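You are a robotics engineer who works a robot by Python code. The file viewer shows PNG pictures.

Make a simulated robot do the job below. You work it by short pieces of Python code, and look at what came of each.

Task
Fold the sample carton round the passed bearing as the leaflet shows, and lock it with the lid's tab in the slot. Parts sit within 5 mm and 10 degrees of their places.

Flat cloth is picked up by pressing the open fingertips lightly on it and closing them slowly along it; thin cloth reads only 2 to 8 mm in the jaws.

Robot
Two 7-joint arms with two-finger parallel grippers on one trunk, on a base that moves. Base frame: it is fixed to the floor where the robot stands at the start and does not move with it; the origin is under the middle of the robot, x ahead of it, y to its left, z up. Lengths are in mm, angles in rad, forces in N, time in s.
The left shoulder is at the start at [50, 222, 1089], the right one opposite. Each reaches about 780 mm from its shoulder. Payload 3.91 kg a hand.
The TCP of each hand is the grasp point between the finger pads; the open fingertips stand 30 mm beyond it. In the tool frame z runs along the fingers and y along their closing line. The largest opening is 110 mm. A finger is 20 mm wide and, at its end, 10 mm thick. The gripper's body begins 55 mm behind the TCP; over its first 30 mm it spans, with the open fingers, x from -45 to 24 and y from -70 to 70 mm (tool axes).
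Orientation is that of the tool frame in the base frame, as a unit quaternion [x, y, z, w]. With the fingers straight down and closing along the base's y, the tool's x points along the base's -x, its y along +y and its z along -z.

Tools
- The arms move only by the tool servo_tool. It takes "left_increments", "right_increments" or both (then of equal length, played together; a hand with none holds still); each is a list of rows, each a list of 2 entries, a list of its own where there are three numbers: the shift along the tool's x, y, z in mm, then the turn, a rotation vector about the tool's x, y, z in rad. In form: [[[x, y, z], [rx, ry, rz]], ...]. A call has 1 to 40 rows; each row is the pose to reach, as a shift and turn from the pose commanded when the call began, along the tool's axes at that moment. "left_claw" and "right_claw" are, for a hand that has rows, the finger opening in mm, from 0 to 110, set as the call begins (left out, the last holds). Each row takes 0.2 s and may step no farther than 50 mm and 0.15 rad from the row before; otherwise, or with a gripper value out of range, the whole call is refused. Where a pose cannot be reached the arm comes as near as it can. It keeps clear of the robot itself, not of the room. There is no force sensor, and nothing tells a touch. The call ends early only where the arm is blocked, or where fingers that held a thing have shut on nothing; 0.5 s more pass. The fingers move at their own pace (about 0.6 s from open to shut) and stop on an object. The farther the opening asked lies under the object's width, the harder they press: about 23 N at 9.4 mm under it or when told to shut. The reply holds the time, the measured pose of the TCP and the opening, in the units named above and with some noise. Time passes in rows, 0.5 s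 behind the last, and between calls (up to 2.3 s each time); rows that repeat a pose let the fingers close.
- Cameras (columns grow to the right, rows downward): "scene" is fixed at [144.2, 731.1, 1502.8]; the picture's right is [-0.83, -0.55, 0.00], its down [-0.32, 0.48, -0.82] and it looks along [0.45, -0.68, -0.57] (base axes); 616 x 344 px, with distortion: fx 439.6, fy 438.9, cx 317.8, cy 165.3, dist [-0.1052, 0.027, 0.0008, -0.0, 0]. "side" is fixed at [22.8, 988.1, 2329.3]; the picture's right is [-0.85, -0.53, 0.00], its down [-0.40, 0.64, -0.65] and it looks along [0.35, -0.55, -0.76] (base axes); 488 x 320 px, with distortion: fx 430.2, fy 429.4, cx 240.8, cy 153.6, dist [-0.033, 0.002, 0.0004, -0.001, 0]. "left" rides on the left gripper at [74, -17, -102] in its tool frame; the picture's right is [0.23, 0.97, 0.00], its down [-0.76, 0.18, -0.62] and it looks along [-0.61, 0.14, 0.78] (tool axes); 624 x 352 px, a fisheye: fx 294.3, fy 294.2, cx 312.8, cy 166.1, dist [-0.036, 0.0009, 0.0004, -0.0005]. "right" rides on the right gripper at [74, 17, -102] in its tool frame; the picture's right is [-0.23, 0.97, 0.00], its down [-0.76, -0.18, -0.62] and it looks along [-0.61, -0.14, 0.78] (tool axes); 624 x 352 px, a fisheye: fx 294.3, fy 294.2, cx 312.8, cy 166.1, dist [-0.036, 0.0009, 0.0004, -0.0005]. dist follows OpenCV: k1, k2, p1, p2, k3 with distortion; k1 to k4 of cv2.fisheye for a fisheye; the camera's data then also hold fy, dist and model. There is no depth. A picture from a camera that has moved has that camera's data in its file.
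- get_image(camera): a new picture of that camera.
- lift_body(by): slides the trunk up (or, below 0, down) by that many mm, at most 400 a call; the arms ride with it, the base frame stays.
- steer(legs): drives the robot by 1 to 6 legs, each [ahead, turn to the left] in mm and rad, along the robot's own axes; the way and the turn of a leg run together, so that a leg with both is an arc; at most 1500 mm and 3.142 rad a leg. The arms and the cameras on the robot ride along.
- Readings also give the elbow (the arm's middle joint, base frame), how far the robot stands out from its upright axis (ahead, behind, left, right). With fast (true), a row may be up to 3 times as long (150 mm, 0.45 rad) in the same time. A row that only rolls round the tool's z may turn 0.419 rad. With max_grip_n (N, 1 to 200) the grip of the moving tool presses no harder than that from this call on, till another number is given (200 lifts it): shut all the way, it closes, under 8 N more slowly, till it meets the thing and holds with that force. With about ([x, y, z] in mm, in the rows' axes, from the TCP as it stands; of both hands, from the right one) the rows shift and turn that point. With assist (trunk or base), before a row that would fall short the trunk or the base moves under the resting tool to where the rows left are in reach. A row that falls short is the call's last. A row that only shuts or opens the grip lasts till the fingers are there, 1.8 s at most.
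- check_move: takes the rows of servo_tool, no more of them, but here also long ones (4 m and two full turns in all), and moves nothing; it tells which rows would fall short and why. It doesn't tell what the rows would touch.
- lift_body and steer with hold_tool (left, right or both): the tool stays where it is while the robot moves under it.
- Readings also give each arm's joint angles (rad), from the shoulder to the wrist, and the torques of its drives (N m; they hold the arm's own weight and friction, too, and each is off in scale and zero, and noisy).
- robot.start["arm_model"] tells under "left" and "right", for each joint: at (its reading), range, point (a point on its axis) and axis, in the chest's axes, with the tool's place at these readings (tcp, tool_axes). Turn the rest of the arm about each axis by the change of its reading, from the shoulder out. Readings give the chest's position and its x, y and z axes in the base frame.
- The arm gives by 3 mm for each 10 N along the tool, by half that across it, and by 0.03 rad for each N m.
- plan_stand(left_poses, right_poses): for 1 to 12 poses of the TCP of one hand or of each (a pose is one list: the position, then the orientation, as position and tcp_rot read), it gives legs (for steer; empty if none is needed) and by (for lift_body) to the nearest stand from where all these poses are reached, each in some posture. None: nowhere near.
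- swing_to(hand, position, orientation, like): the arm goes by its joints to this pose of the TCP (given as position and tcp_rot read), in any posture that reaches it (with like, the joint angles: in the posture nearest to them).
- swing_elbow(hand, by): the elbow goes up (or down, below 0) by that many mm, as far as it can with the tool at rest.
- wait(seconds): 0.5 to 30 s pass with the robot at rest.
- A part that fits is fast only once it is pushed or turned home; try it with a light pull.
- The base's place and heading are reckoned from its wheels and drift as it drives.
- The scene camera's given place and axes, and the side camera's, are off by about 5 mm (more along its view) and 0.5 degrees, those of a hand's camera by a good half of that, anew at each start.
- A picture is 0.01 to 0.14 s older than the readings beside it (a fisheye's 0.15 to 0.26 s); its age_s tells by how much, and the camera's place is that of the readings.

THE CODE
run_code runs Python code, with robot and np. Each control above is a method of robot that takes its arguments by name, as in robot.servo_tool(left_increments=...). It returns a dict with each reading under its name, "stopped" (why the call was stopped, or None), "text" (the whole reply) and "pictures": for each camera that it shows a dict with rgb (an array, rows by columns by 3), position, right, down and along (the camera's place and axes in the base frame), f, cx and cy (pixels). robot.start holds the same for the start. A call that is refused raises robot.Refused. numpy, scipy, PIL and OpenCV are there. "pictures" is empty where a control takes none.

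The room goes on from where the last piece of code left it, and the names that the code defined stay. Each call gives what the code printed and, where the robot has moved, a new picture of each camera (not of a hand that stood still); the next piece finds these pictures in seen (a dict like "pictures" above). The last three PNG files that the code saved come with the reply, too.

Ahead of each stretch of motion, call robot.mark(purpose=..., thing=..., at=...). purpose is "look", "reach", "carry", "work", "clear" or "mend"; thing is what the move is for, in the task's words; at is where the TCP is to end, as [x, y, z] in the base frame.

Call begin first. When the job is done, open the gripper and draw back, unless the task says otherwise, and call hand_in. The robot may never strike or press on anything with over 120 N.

Request:
begin()

```text
The code runs in /workdir/runs/start0.
t: 0.0
left_position: [379.8, 134.5, 1189.3]
left_tcp_rot: [0.0, 1.0, 0.0, 0.0]
left_opening: 110.0
left_joint angles: [2.218, 0.557, -1.466, 1.541, -0.99, 2.0, -1.997]
left_joint torques: [11.05, -1.86, 5.1, -2.14, -0.11, 0.03, 0.0]
left_elbow: [256.2, 366.0, 1247.3]
right_position: [371.0, -158.2, 1155.8]
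right_tcp_rot: [0.0, 1.0, 0.0, 0.0]
right_opening: 110.1
right_joint angles: [2.086, 0.667, -1.36, 1.703, -1.054, 2.011, -1.943]
right_joint torques: [9.93, -1.22, 5.1, -2.15, 0.03, 0.04, 0.06]
right_elbow: [262.6, -389.7, 1214.4]
trunk travel left (down, up): [-331.0, 151.0]
robot x, y, heading: [-4.3, -3.9, -0.003]
stands out: [425.0, 293.0, 427.0, 458.0]
chest position: [-0.6, 0.6, 1090.2]
chest axes: [[1.0, 0.0, 0.0], [0.0, 1.0, 0.0], [0.0, 0.0, 1.0]]
at 0 s; pictures: scene, right, left, side
```

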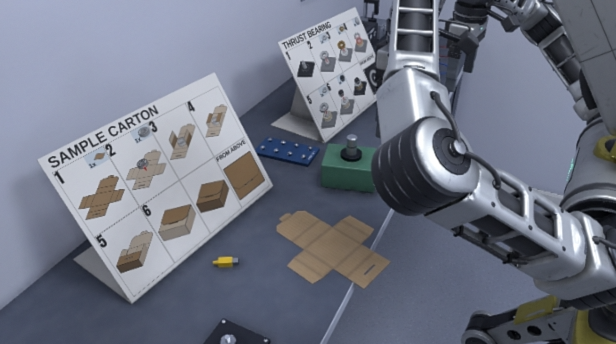

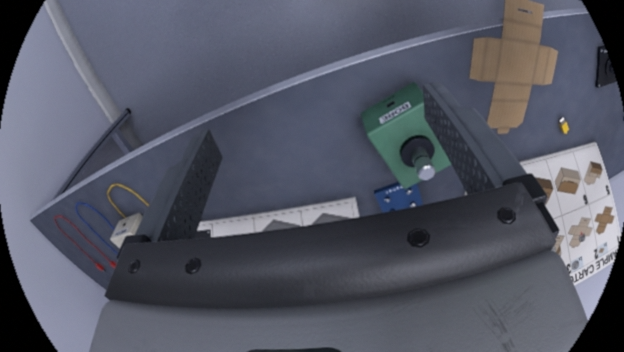

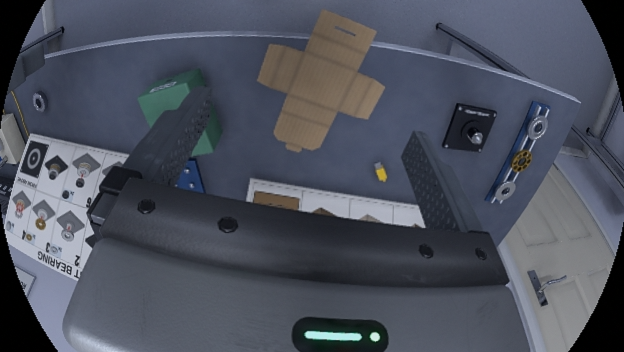

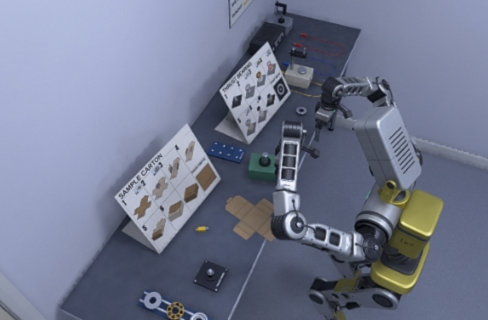

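```python
import cv2, json
from PIL import Image
print(robot.start.keys())
P=robot.start['pictures']
for k,v in P.items():
    print(k,{a:(b if a!='rgb' else b.shape) for a,b in v.items()})
def crop(im,box,s,name):
    x0,y0,x1,y1=box
    c=cv2.resize(np.ascontiguousarray(im[y0:y1,x0:x1]),None,fx=s,fy=s,interpolation=cv2.INTER_CUBIC)
    Image.fromarray(c).save(name)
crop(P['scene']['rgb'],(30,60,290,310),5,'a.png')
crop(P['scene']['rgb'],(240,0,420,300),4,'b.png')
crop(P['left']['rgb'],(0,0,624,290),2.5,'c.png')
print(robot.start['arm_model'])
print(robot.start['text'])
```

```text
dict_keys(['stopped', 'text', 't', 'left_position', 'left_tcp_rot', 'left_opening', 'left_joint angles', 'left_joint torques', 'left_elbow', 'right_position', 'right_tcp_rot', 'right_opening', 'right_joint angles', 'right_joint torques', 'right_elbow', 'trunk travel left (down, up)', 'robot x, y, heading', 'stands out', 'chest position', 'chest axes', 'pictures', 'arm_model'])
scene {'position': array([ 144.2,  731.1, 1502.8]), 'right': array([-0.8332, -0.5529,  0.    ]), 'down': array([-0.3169,  0.4775, -0.8195]), 'along': array([ 0.4531, -0.6828, -0.5731]), 'f': 439.6, 'cx': 317.8, 'cy': 165.3, 'fy': 438.9, 'dist': array([-0.1052,  0.027 ,  0.0008, -0.    ,  0.    ]), 'model': 'radial', 'age_s': 0.076, 'rgb': (344, 616, 3)}
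right {'position': array([ 299. , -140. , 1258.2]), 'right': array([2.268e-01, 9.739e-01, 3.000e-04]), 'down': array([ 0.7609, -0.1774,  0.6242]), 'along': array([ 0.6079, -0.1413, -0.7813]), 'f': 294.3, 'cx': 312.8, 'cy': 166.1, 'fy': 294.2, 'dist': array([-0.036 ,  0.0009,  0.0004, -0.0005]), 'model': 'fisheye', 'age_s': 0.227, 'rgb': (352, 624, 3)}
left {'position': array([ 307.8,  117.9, 1291. ]), 'right': array([-0.2263,  0.974 ,  0.0015]), 'down': array([0.7616, 0.1761, 0.6237]), 'along': array([ 0.6073,  0.1423, -0.7816]), 'f': 294.3, 'cx': 312.8, 'cy': 166.1, 'fy': 294.2, 'dist': array([-0.036 ,  0.0009,  0.0004, -0.0005]), 'model': 'fisheye', 'age_s': 0.185, 'rgb': (352, 624, 3)}
side {'position': array([  22.8,  988.1, 2329.3]), 'right': array([-0.8462, -0.5329,  0.    ]), 'down': array([-0.4029,  0.6398, -0.6545]), 'along': array([ 0.3488, -0.5538, -0.7561]), 'f': 430.2, 'cx': 240.8, 'cy': 153.6, 'fy': 429.4, 'dist': array([-0.033 ,  0.002 ,  0.0004, -0.001 ,  0.    ]), 'model': 'radial', 'age_s': 0.111, 'rgb': (320, 488, 3)}
{'left': {'at': [2.21779, 0.55659, -1.46555, 1.5413, -0.9889, 1.99927, -1.99648], 'range': [[-1.15192, 2.96706], [-0.40143, 2.56563], [-2.56563, 2.56563], [0.03491, 2.51327], [-2.86234, 2.86234], [-2.00713, 2.00713], [-3.00197, 3.00197]], 'point': [[50.0, 157.8, 0.0], [50.0, 222.2, 0.0], [110.5, 269.4, 45.7], [258.7, 362.6, 160.3], [306.7, 297.3, 208.6], [380.3, 135.1, 290.0], [380.3, 135.1, 235.0]], 'axis': [[0.0, -1.0, 0.0], [-0.6028, 0.0, 0.7979], [-0.6774, -0.5283, -0.5118], [0.6438, -0.0892, -0.76], [-0.3757, 0.8284, -0.4155], [0.9107, 0.413, -0.0001], [0.0001, 0.0, 1.0]], 'slides': [False, False, False, False, False, False, False], 'tcp': [380.2, 135.1, 100.0], 'tool_axes': [[-1.0, -0.0001, 0.0001], [-0.0001, 1.0, 0.0], [-0.0001, 0.0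, -1.0]]}, 'right': {'at': [2.08637, 0.66654, -1.35926, 1.70327, -1.05348, 2.00992, -1.94203], 'range': [[-1.15192, 2.96706], [-0.40143, 2.56563], [-2.56563, 2.56563], [0.03491, 2.51327], [-2.86234, 2.86234], [-2.00713, 2.00713], [-3.00197, 3.00197]], 'point': [[50.0, -157.8, 0.0], [50.0, -222.2, 0.0], [111.1, -277.4, 34.6], [262.0, -390.8, 124.9], [306.9, -323.3, 173.1], [371.2, -158.2, 256.3], [371.2, -158.2, 201.3]], 'axis': [[0.0, -1.0, 0.0], [0.493, 0.0, -0.87], [0.6839, -0.6182, 0.3875], [-0.5949, -0.165, 0.7867], [0.3284, 0.8434, 0.4252], [-0.9319, 0.3628, 0.0001], [0.0, 0.0001, -1.0]], 'slides': [False, False, False, False, False, False, False], 'tcp': [371.2, -158.2, 66.3], 'tool_axes': [[-1.0, 0.0, 0.0], [0.0, 1.0, 0.0001], [0.0, 0.0001, -1.0]]}}
t: 0.0
left_position: [379.8, 134.5, 1189.3]
left_tcp_rot: [0.0, 1.0, 0.0, 0.0]
left_opening: 110.0
left_joint angles: [2.218, 0.557, -1.466, 1.541, -0.99, 2.0, -1.997]
left_joint torques: [11.05, -1.86, 5.1, -2.14, -0.11, 0.03, 0.0]
left_elbow: [256.2, 366.0, 1247.3]
right_position: [371.0, -158.2, 1155.8]
right_tcp_rot: [0.0, 1.0, 0.0, 0.0]
right_opening: 110.1
right_joint angles: [2.086, 0.667, -1.36, 1.703, -1.054, 2.011, -1.943]
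right_joint torques: [9.93, -1.22, 5.1, -2.15, 0.03, 0.04, 0.06]
right_elbow: [262.6, -389.7, 1214.4]
trunk travel left (down, up): [-331.0, 151.0]
robot x, y, heading: [-4.3, -3.9, -0.003]
stands out: [425.0, 293.0, 427.0, 458.0]
chest position: [-0.6, 0.6, 1090.2]
chest axes: [[1.0, 0.0, 0.0], [0.0, 1.0, 0.0], [0.0, 0.0, 1.0]]
at 0 s; pictures: a.png, b.png, c.png
```

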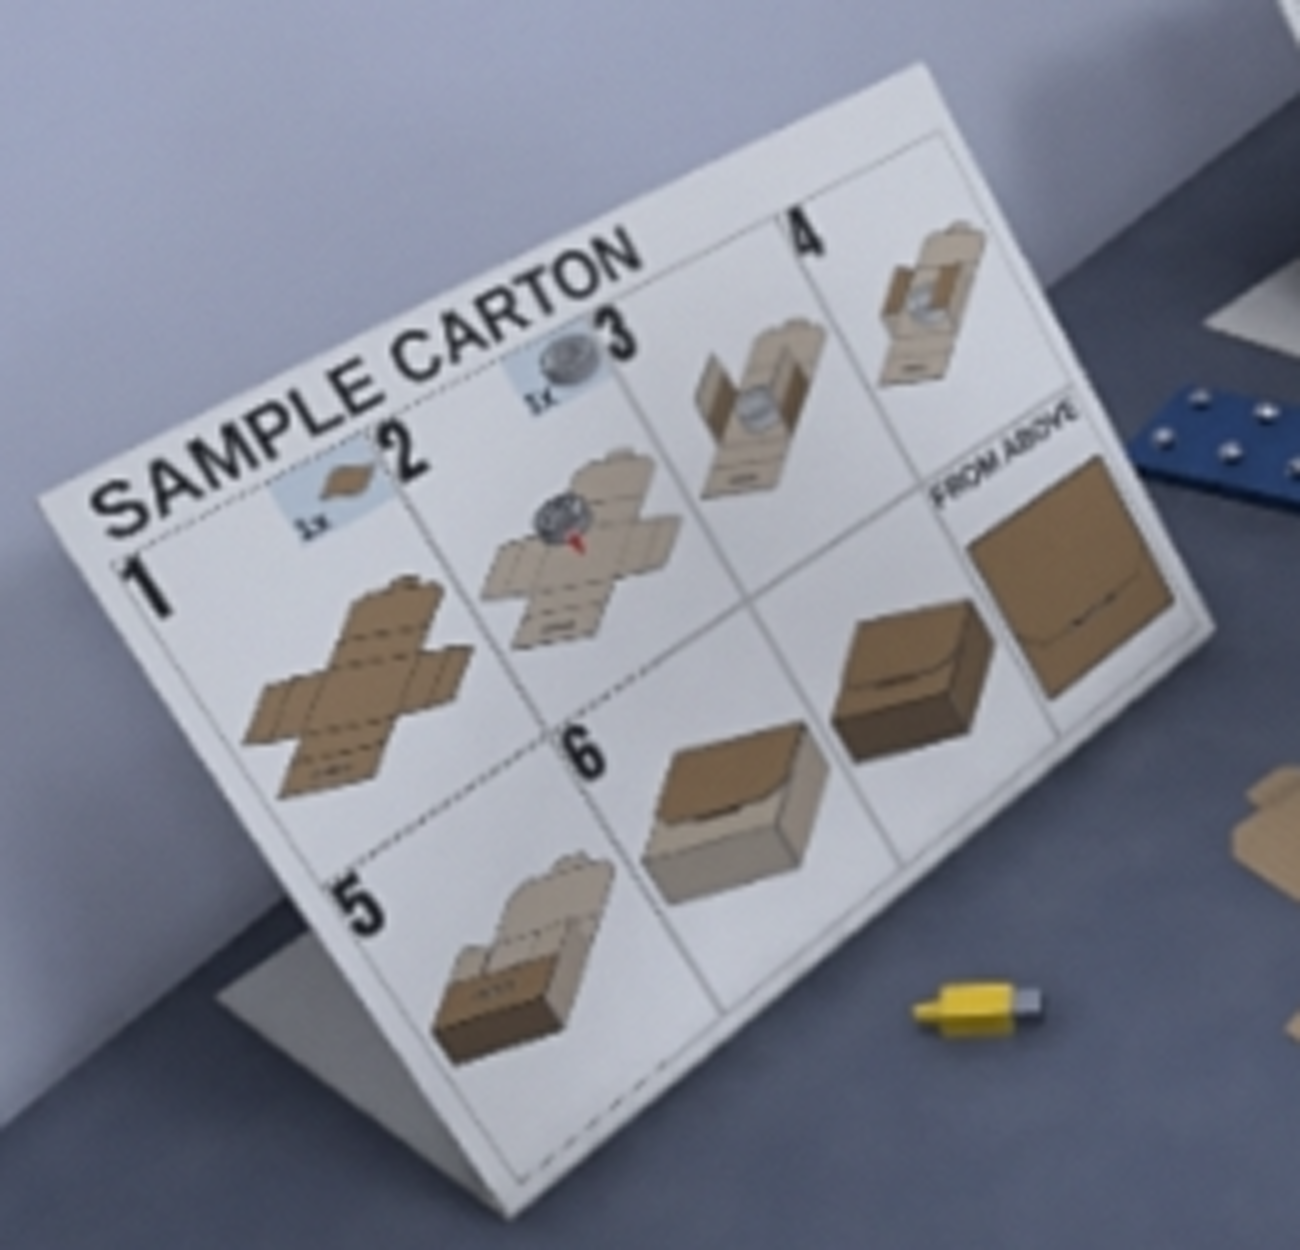

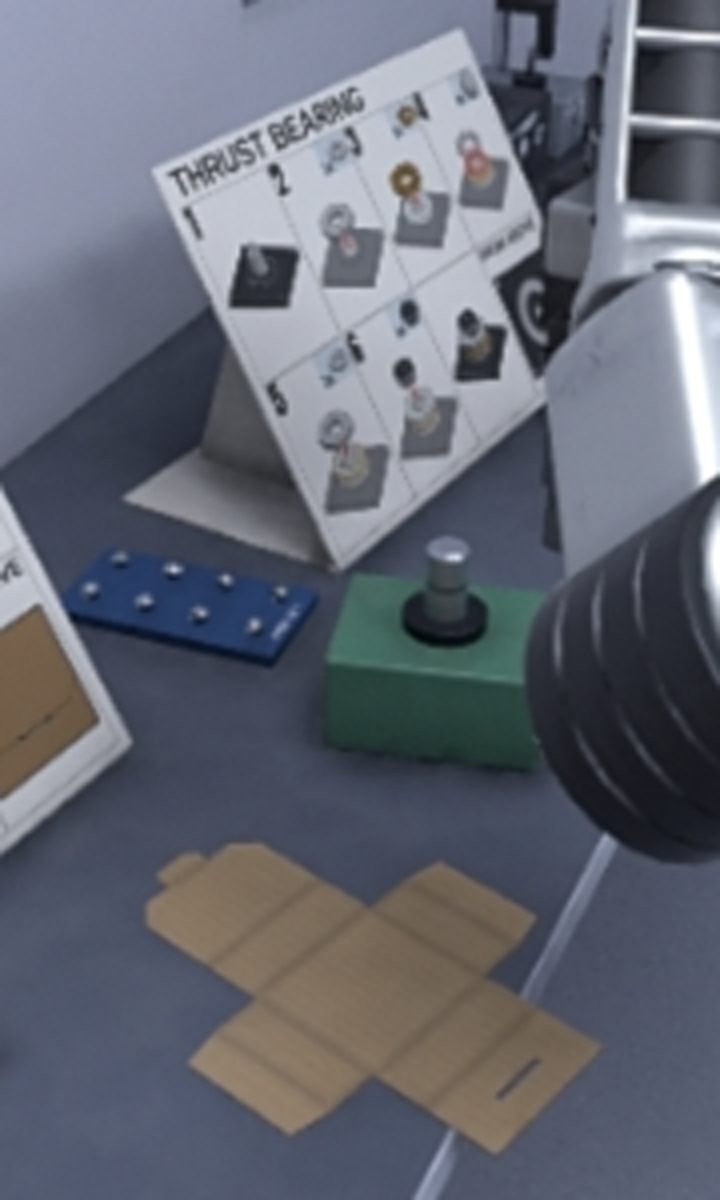

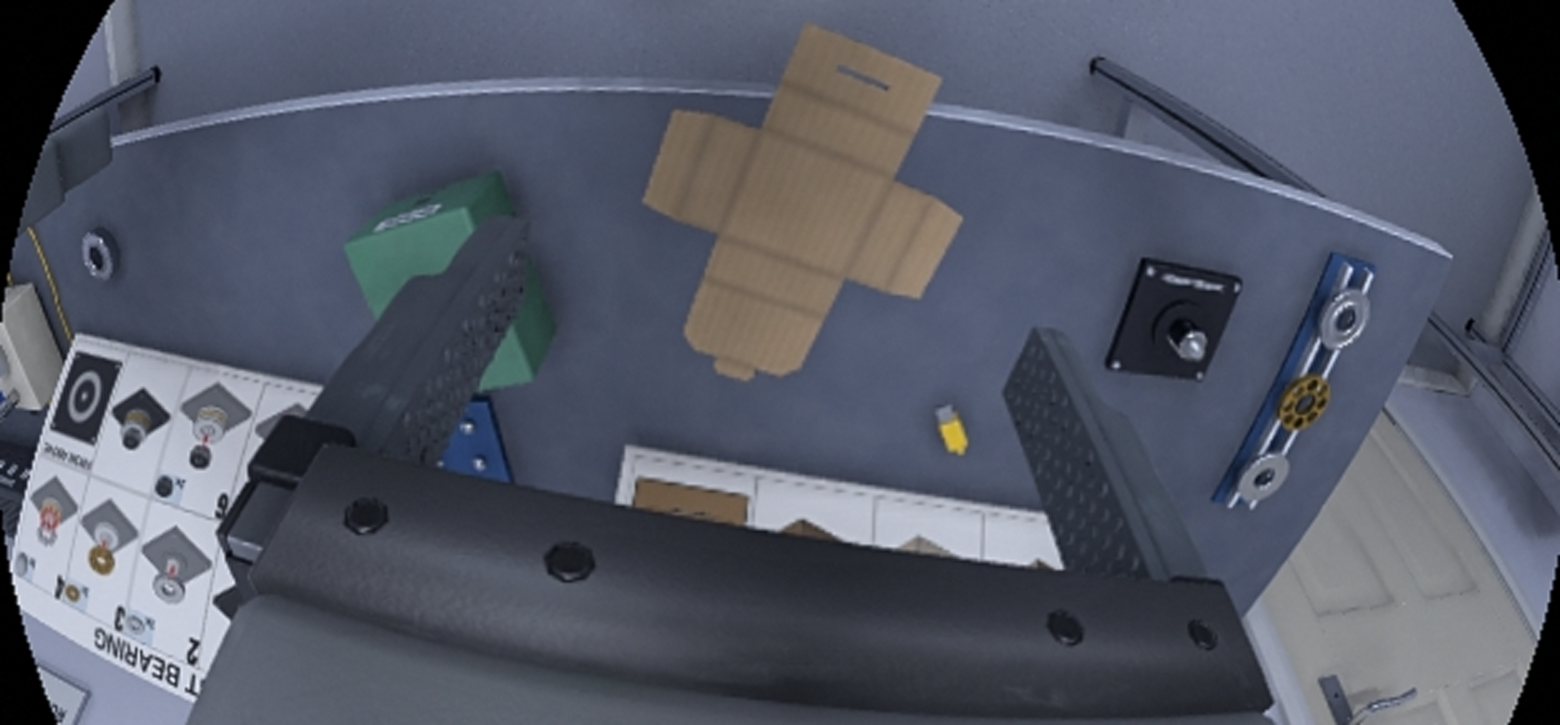

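```python
from scipy.spatial.transform import Rotation as R
def avg(cam,n=8):
    ims=[]
    for i in range(n):
        r=robot.get_image(camera=cam); p=r['pictures'][cam]; ims.append(p['rgb'].astype(float))
    p=dict(p); p['rgb']=np.clip(np.mean(ims,0)+.5,0,255).astype(np.uint8)
    return p
def Kof(p): return np.array([[p['f'],0,p['cx']],[0,p['fy'],p['cy']],[0,0,1]])
def ray(p,uv):
    pts=np.array(uv,float).reshape(-1,1,2)
    if p['model']=='fisheye': n=cv2.fisheye.undistortPoints(pts,Kof(p),np.array(p['dist']))
    else: n=cv2.undistortPointsIter(pts,Kof(p),np.array(p['dist']),None,None,(3,50,1e-9)) if hasattr(cv2,'undistortPointsIter') else cv2.undistortPoints(pts,Kof(p),np.array(p['dist']))
    n=n.reshape(-1,2)
    d=n[:,:1]*p['right']+n[:,1:]*p['down']+p['along']
    d/=np.linalg.norm(d,axis=1,keepdims=True)
    return d[0] if np.ndim(uv)==1 else d
def proj(p,X):
    X0=np.array(X,float); X=X0.reshape(-1,3)-p['position']
    c=np.stack([X@p['right'],X@p['down'],X@p['along']],1)
    k=p['dist']
    if p['model']=='fisheye':
        r=np.hypot(c[:,0],c[:,1])+1e-12; th=np.arctan2(r,c[:,2])
        td=th*(1+k[0]*th**2+k[1]*th**4+k[2]*th**6+k[3]*th**8)
        x=c[:,0]/r*td;y=c[:,1]/r*td
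    else:
        a=c[:,0]/c[:,2];b=c[:,1]/c[:,2];r2=a*a+b*b
        g=1+k[0]*r2+k[1]*r2**2+k[4]*r2**3
        x=a*g+2*k[2]*a*b+k[3]*(r2+2*a*a); y=b*g+k[2]*(r2+2*b*b)+2*k[3]*a*b
    o=np.stack([x*p['f']+p['cx'],y*p['fy']+p['cy']],1)
    return o[0] if X0.ndim==1 else o
def onz(p,uv,z):
    d=ray(p,uv); return p['position']+d*(z-p['position'][2])/d[2]
def tri(*a):
    A=np.zeros((3,3));b=np.zeros(3);L=[]
    for p,uv in a:
        d=ray(p,uv);M=np.eye(3)-np.outer(d,d);A+=M;b+=M@p['position'];L.append((M,p['position']))
    X=np.linalg.solve(A,b)
    return X.round(1),[round(float(np.linalg.norm(M@(X-o))),1) for M,o in L]
def planeview(p,o,ex,ey,w,h,s,name=None):
    # image right = ex, image down = ey; s px per mm
    u,v=np.meshgrid(np.arange(int(w*s))/s,np.arange(int(h*s))/s)
    X=np.array(o)+u[...,None]*np.array(ex)+v[...,None]*np.array(ey)
    m=proj(p,X.reshape(-1,3)).reshape(u.shape+(2,)).astype(np.float32)
    im=cv2.remap(p['rgb'],m[...,0],m[...,1],cv2.INTER_CUBIC)
    if name: Image.fromarray(im).save(name)
    return im
def top(p,z,x0,x1,y0,y1,s,name,grid=20):
    im=planeview(p,[x1,y1,z],[0,-1,0],[-1,0,0],y1-y0,x1-x0,s).copy()
    if grid:
        ov=im.copy()
        for x in range(int(np.ceil(x0/grid)*grid),int(x1),grid):
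            cv2.line(ov,(0,int((x1-x)*s)),(im.shape[1],int((x1-x)*s)),(0,255,255),1)
        for y in range(int(np.ceil(y0/grid)*grid),int(y1),grid):
            cv2.line(ov,(int((y1-y)*s),0),(int((y1-y)*s),im.shape[0]),(0,255,255),1)
        im=cv2.addWeighted(ov,.2,im,.8,0)
        for x in range(int(np.ceil(x0/grid)*grid),int(x1),grid): cv2.putText(im,str(x),(0,int((x1-x)*s)),0,.4,(255,255,0),1)
        for y in range(int(np.ceil(y0/grid)*grid),int(y1),grid): cv2.putText(im,str(y),(int((y1-y)*s),12),0,.4,(255,255,0),1)
    Image.fromarray(im).save(name); return im
A0={c:avg(c,10) for c in ['scene','side','left','right']}
crop(A0['scene']['rgb'],(120,90,260,210),9,'a.png')
crop(A0['scene']['rgb'],(100,140,280,290),7,'b.png')
crop(A0['side']['rgb'],(100,0,380,320),4,'c.png')
```

```text
at 0 s; pictures: a.png, b.png, c.png
```

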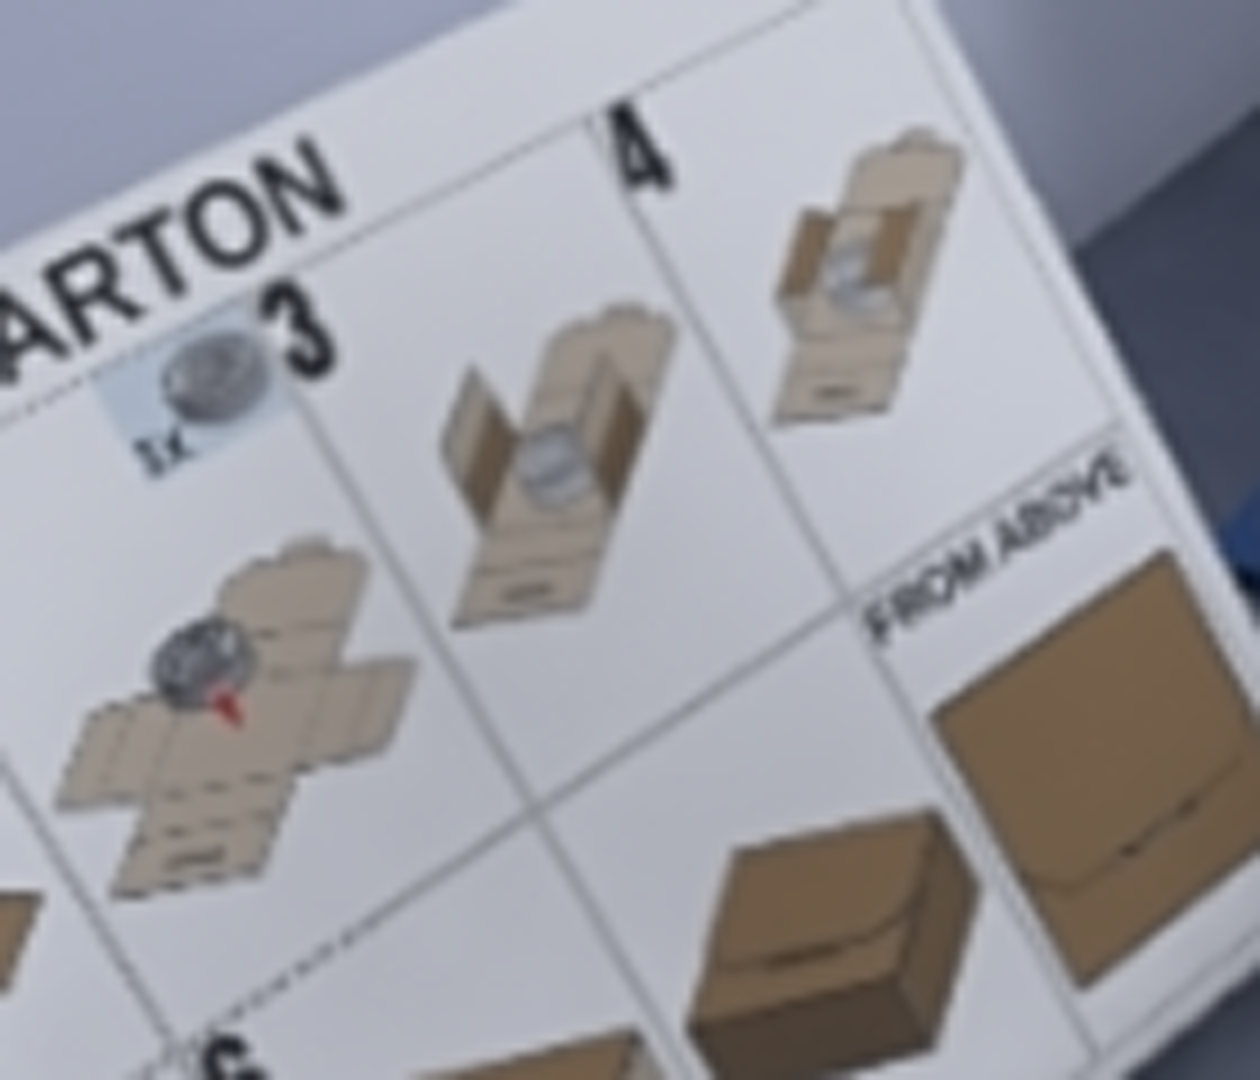

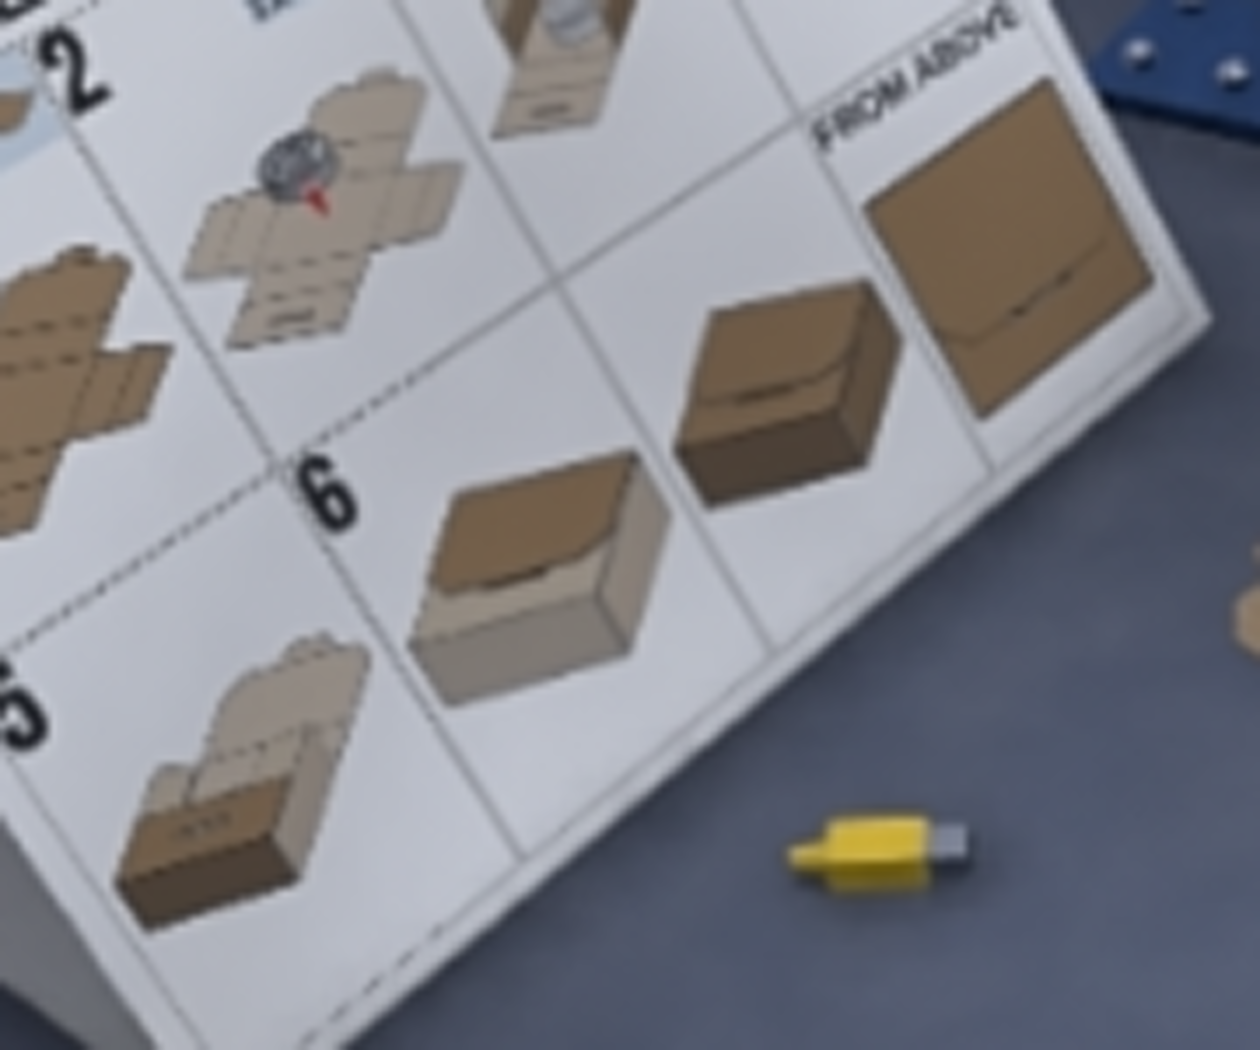

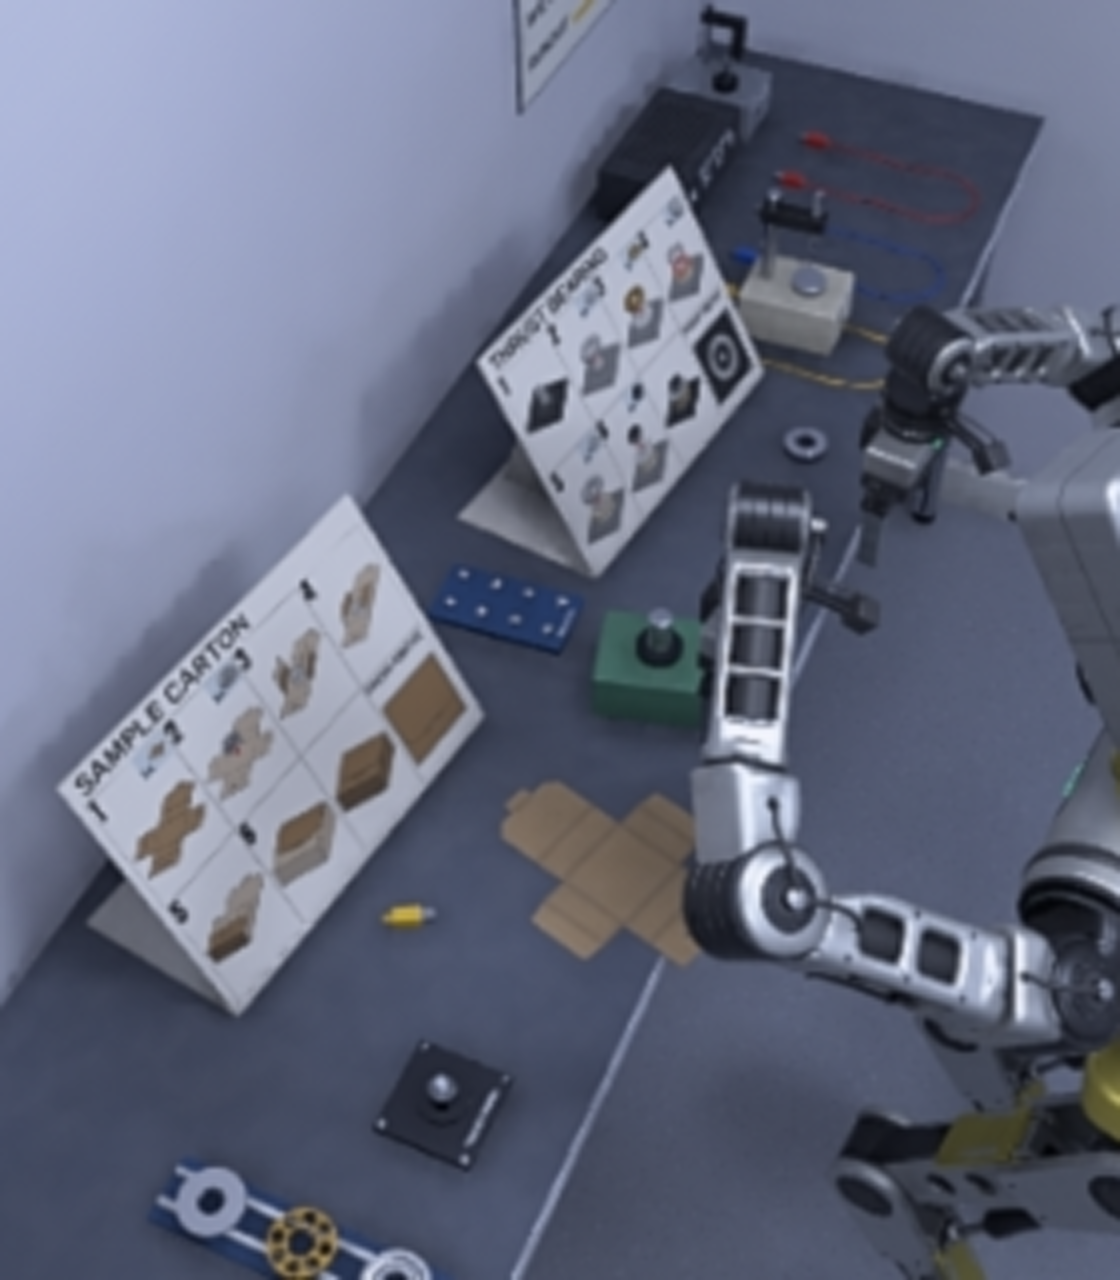

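```python
S,L_,Rr,Sd=A0['scene'],A0['left'],A0['right'],A0['side']
def sc(x,y): return (240+(x+.5)/4-.5,(y+.5)/4-.5)
def lf(x,y): return ((x+.5)/2.5-.5,(y+.5)/2.5-.5)
for a,b in [((497,1153),(941,76)),((601,1047),(808,24)),((292,1135),(962,216)),((190,1062),(919,298)),((440,861),(644,200)),((537,916),(675,110)),((371,1076),(892,180)),((253,997),(845,277)),((371,907),(720,234))]:
    print(tri((S,sc(*a)),(L_,lf(*b))))
print('bearing',tri((Sd,(100+805/4-.4,442/4-.4)),(L_,lf(97,256))))
crop(Rr['rgb'],(0,0,624,290),2.5,'a.png')
crop(L_['rgb'],(0,60,90,150),10,'b.png')
crop(L_['rgb'],(240,0,400,165),7,'c.png')
```

```text
(array([372.3, 233.2, 843. ]), [1.7, 1.7])
(array([361.2, 146.3, 843.5]), [2.2, 2.2])
(array([459.9, 276.8, 842.8]), [2.5, 2.5])
(array([526.9, 267.8, 844.8]), [2.5, 2.5])
(array([497.9,  70.1, 845.1]), [1.1, 1.1])
(array([432.4,  79.5, 844.4]), [2.0, 2.0])
(array([448.6, 223.8, 841.7]), [2.2, 2.2])
(array([525.9, 213.2, 843.3]), [1.1, 1.1])
(array([511.1, 123.6, 845.4]), [2.0, 2.0])
bearing (array([ 612.5, -505.9,  838.5]), [4.9, 4.9])
at 0 s; pictures: a.png, b.png, c.png
```

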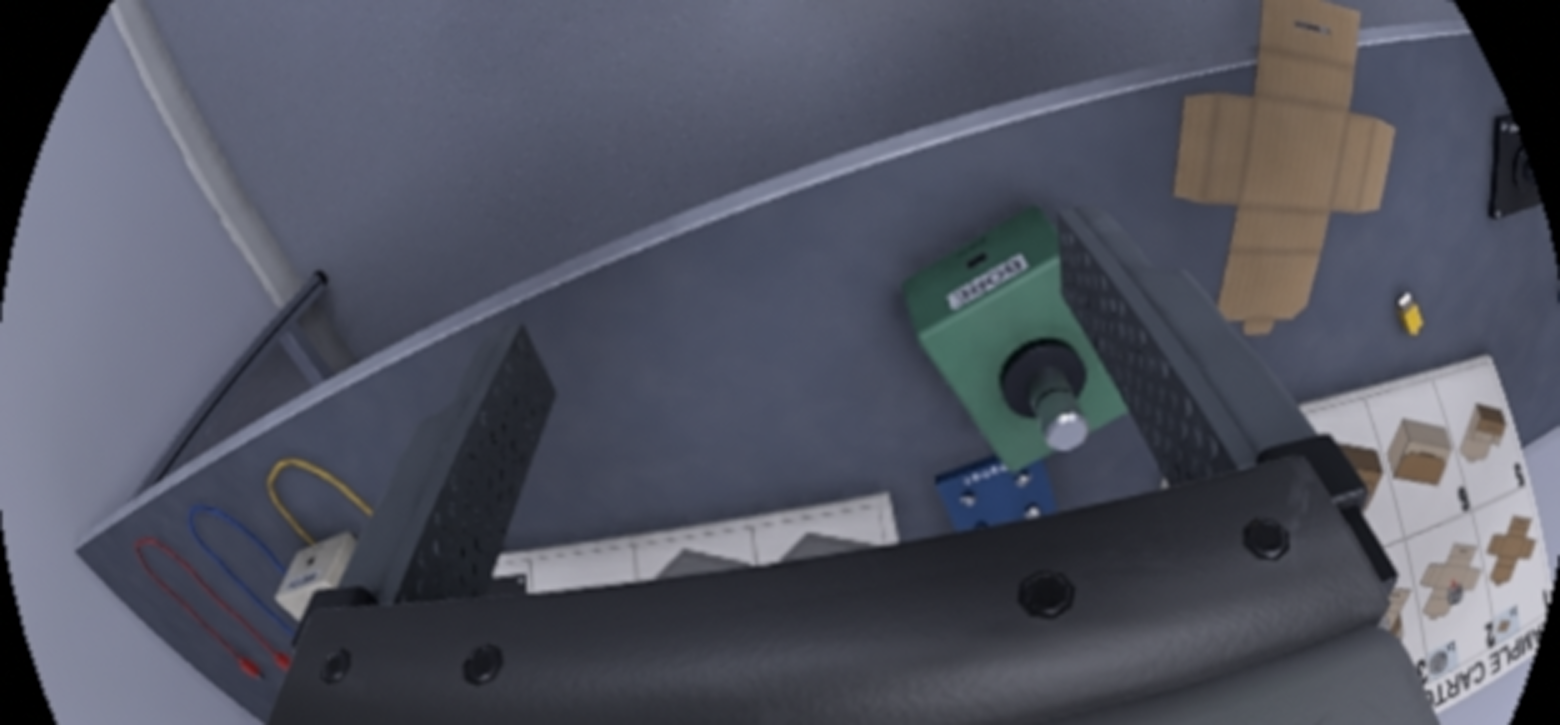

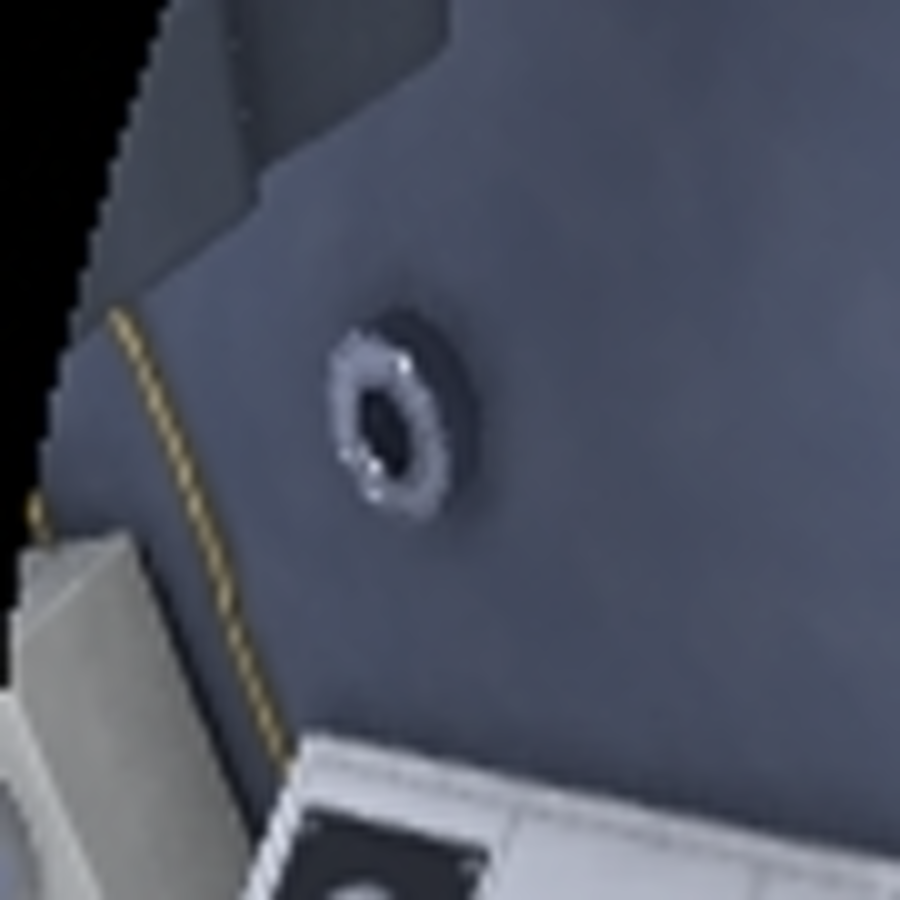

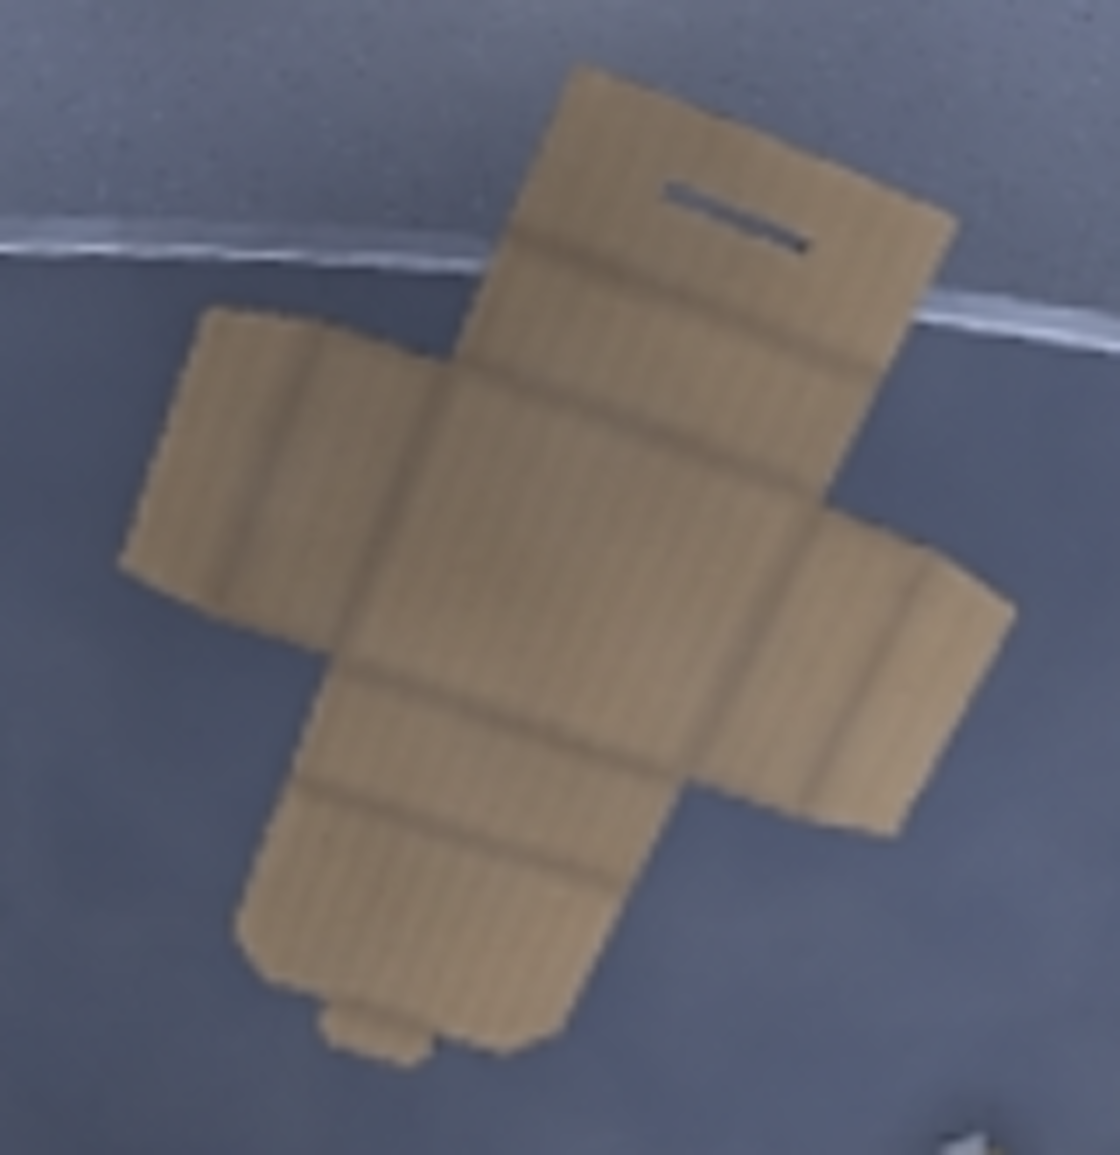

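```python
top(L_,843,340,660,40,310,4,'a.png')
top(S,843,340,660,40,310,4,'b.png')
top(L_,843,300,950,-700,700,1.1,'c.png',grid=100)
def rf(x,y): return lf(x,y)
for a,b in [((1361,11),(941,76)),((1396,128),(962,216)),((1381,208),(919,298)),((1173,195),(644,200)),((1184,96),(675,110)),((1349,113),(892,180)),((1332,213),(845,277)),((1239,205),(720,234))]:
    print(tri((Rr,rf(*a)),(L_,lf(*b))))
```

```text
(array([367.9, 228.3, 863.6]), [3.0, 3.0])
(array([452. , 269.1, 865.8]), [2.4, 2.4])
(array([515.6, 260.5, 867.5]), [2.6, 2.6])
(array([494.1,  71.2, 854.7]), [0.7, 0.7])
(array([429.2,  80.8, 854. ]), [2.5, 2.5])
(array([442. , 219.5, 861.9]), [2.4, 2.4])
(array([516.2, 209. , 863.6]), [0.9, 0.9])
(array([506. , 123.7, 858.1]), [1.4, 1.4])
at 0 s; pictures: a.png, b.png, c.png
```

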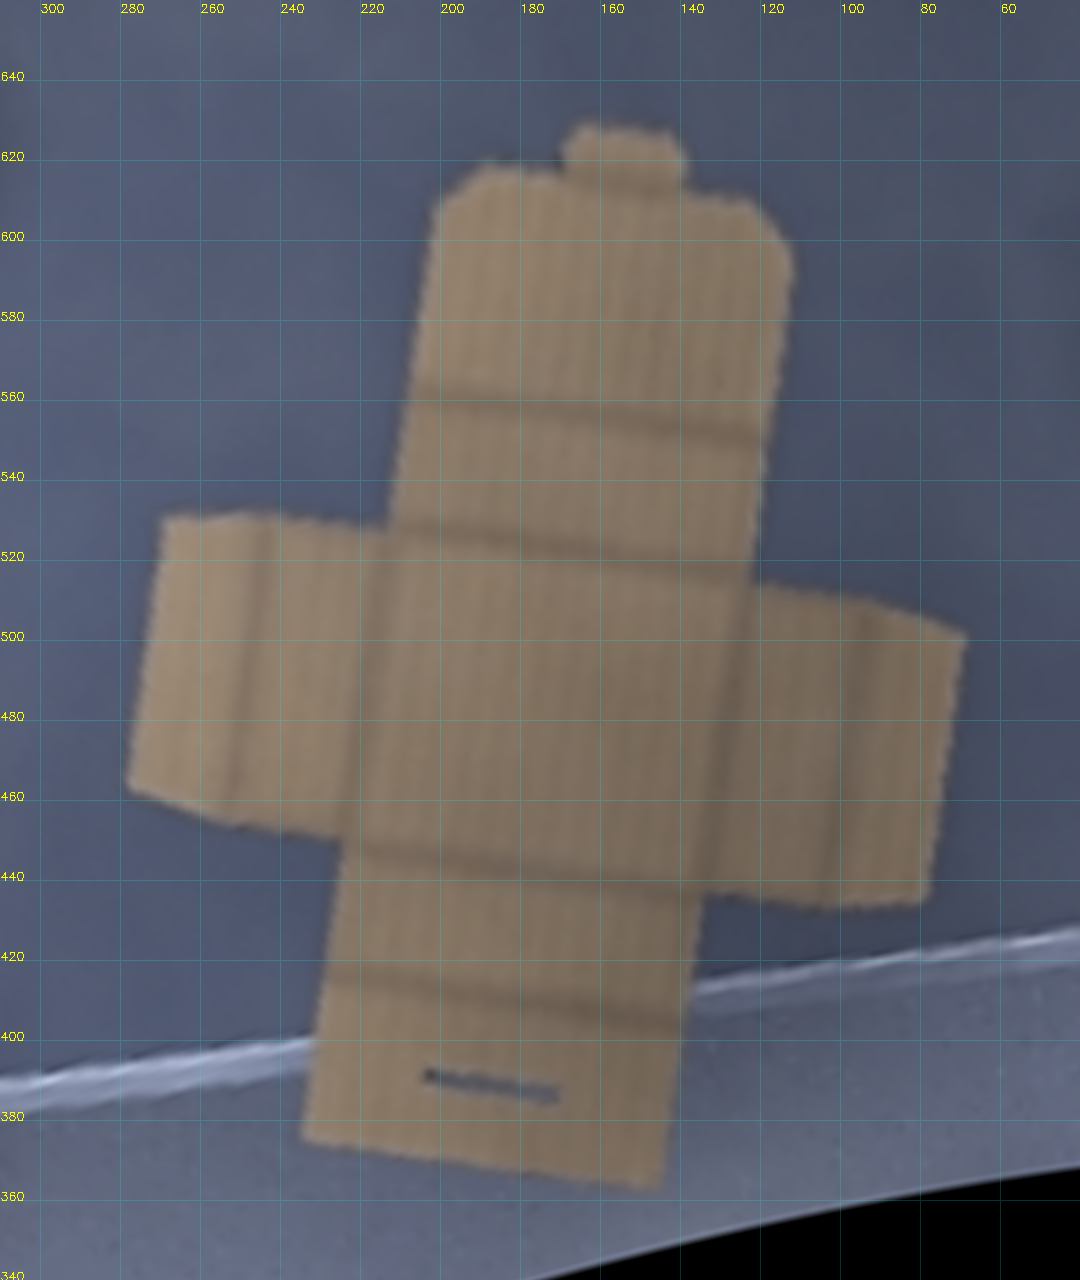

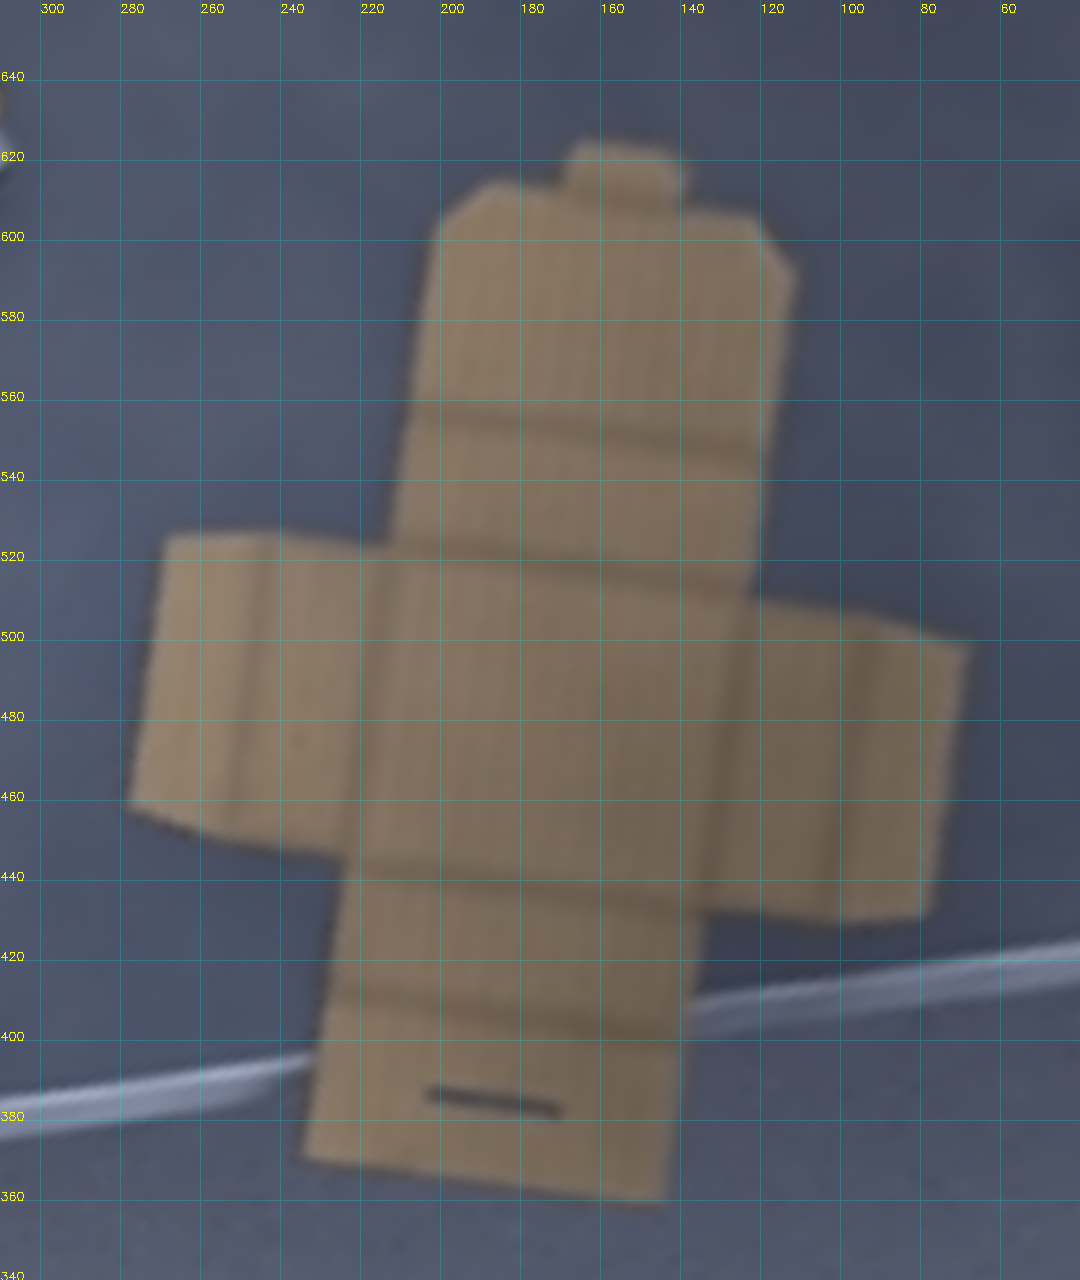

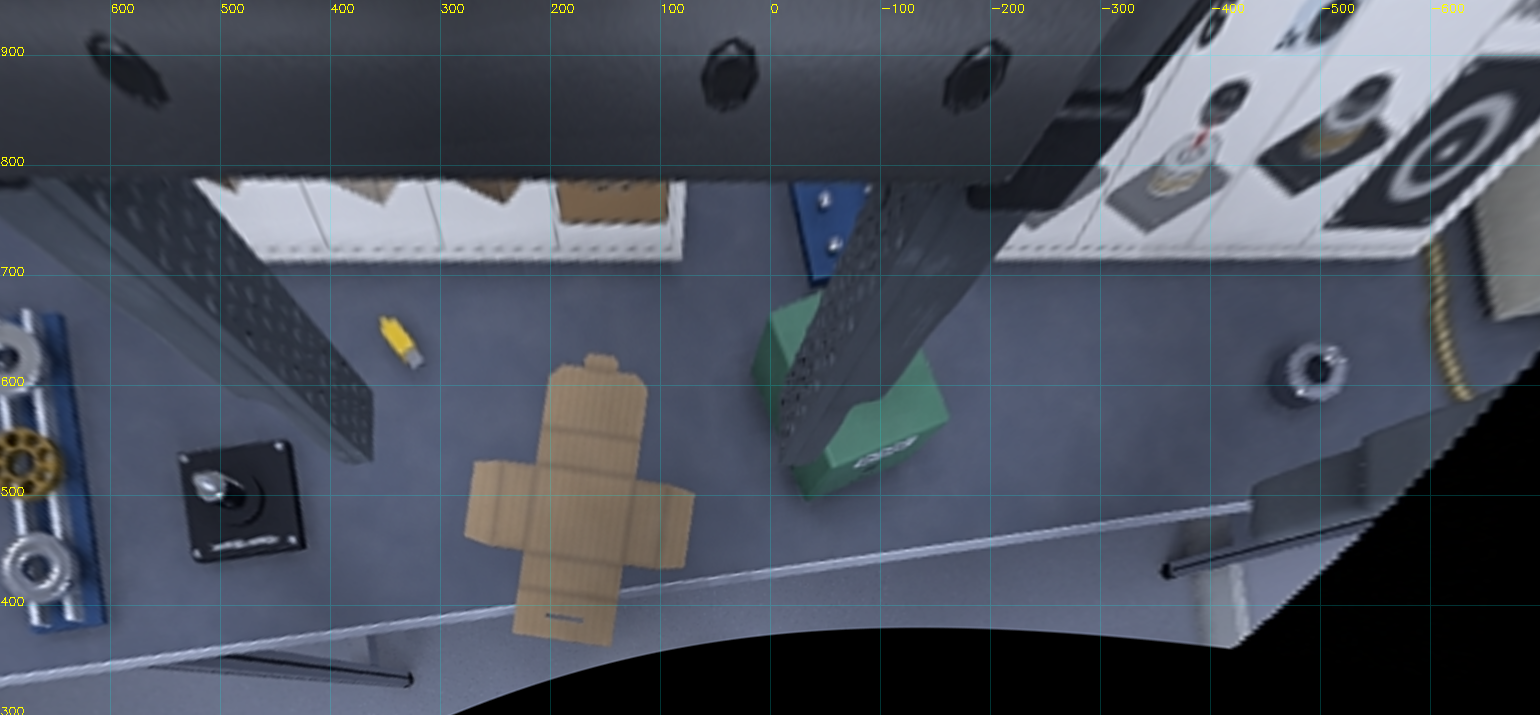

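```python
print('leaflet corner',tri((S,(272.5,185.2)),(L_,lf(626,446))), tri((S,(272.5,185.2)),(Sd,(100+485/4-.4,715/4-.4))))
print('usb',tri((S,(100+950/7-.4,140+838/7-.4)),(L_,lf(946,412))))
top(S,843,300,950,-700,700,1.1,'a.png',grid=100)
top(Sd,843,300,950,-700,700,1.1,'b.png',grid=100)
top(Rr,843,300,950,-700,700,1.1,'c.png',grid=100)
```

```text
leaflet corner (array([709. ,  81.9, 848. ]), [1.4, 1.4]) (array([711.2,  69.3, 839.5]), [6.1, 6.1])
usb (array([614.8, 319.3, 853.2]), [0.7, 0.7])
at 0 s; pictures: a.png, b.png, c.png
```

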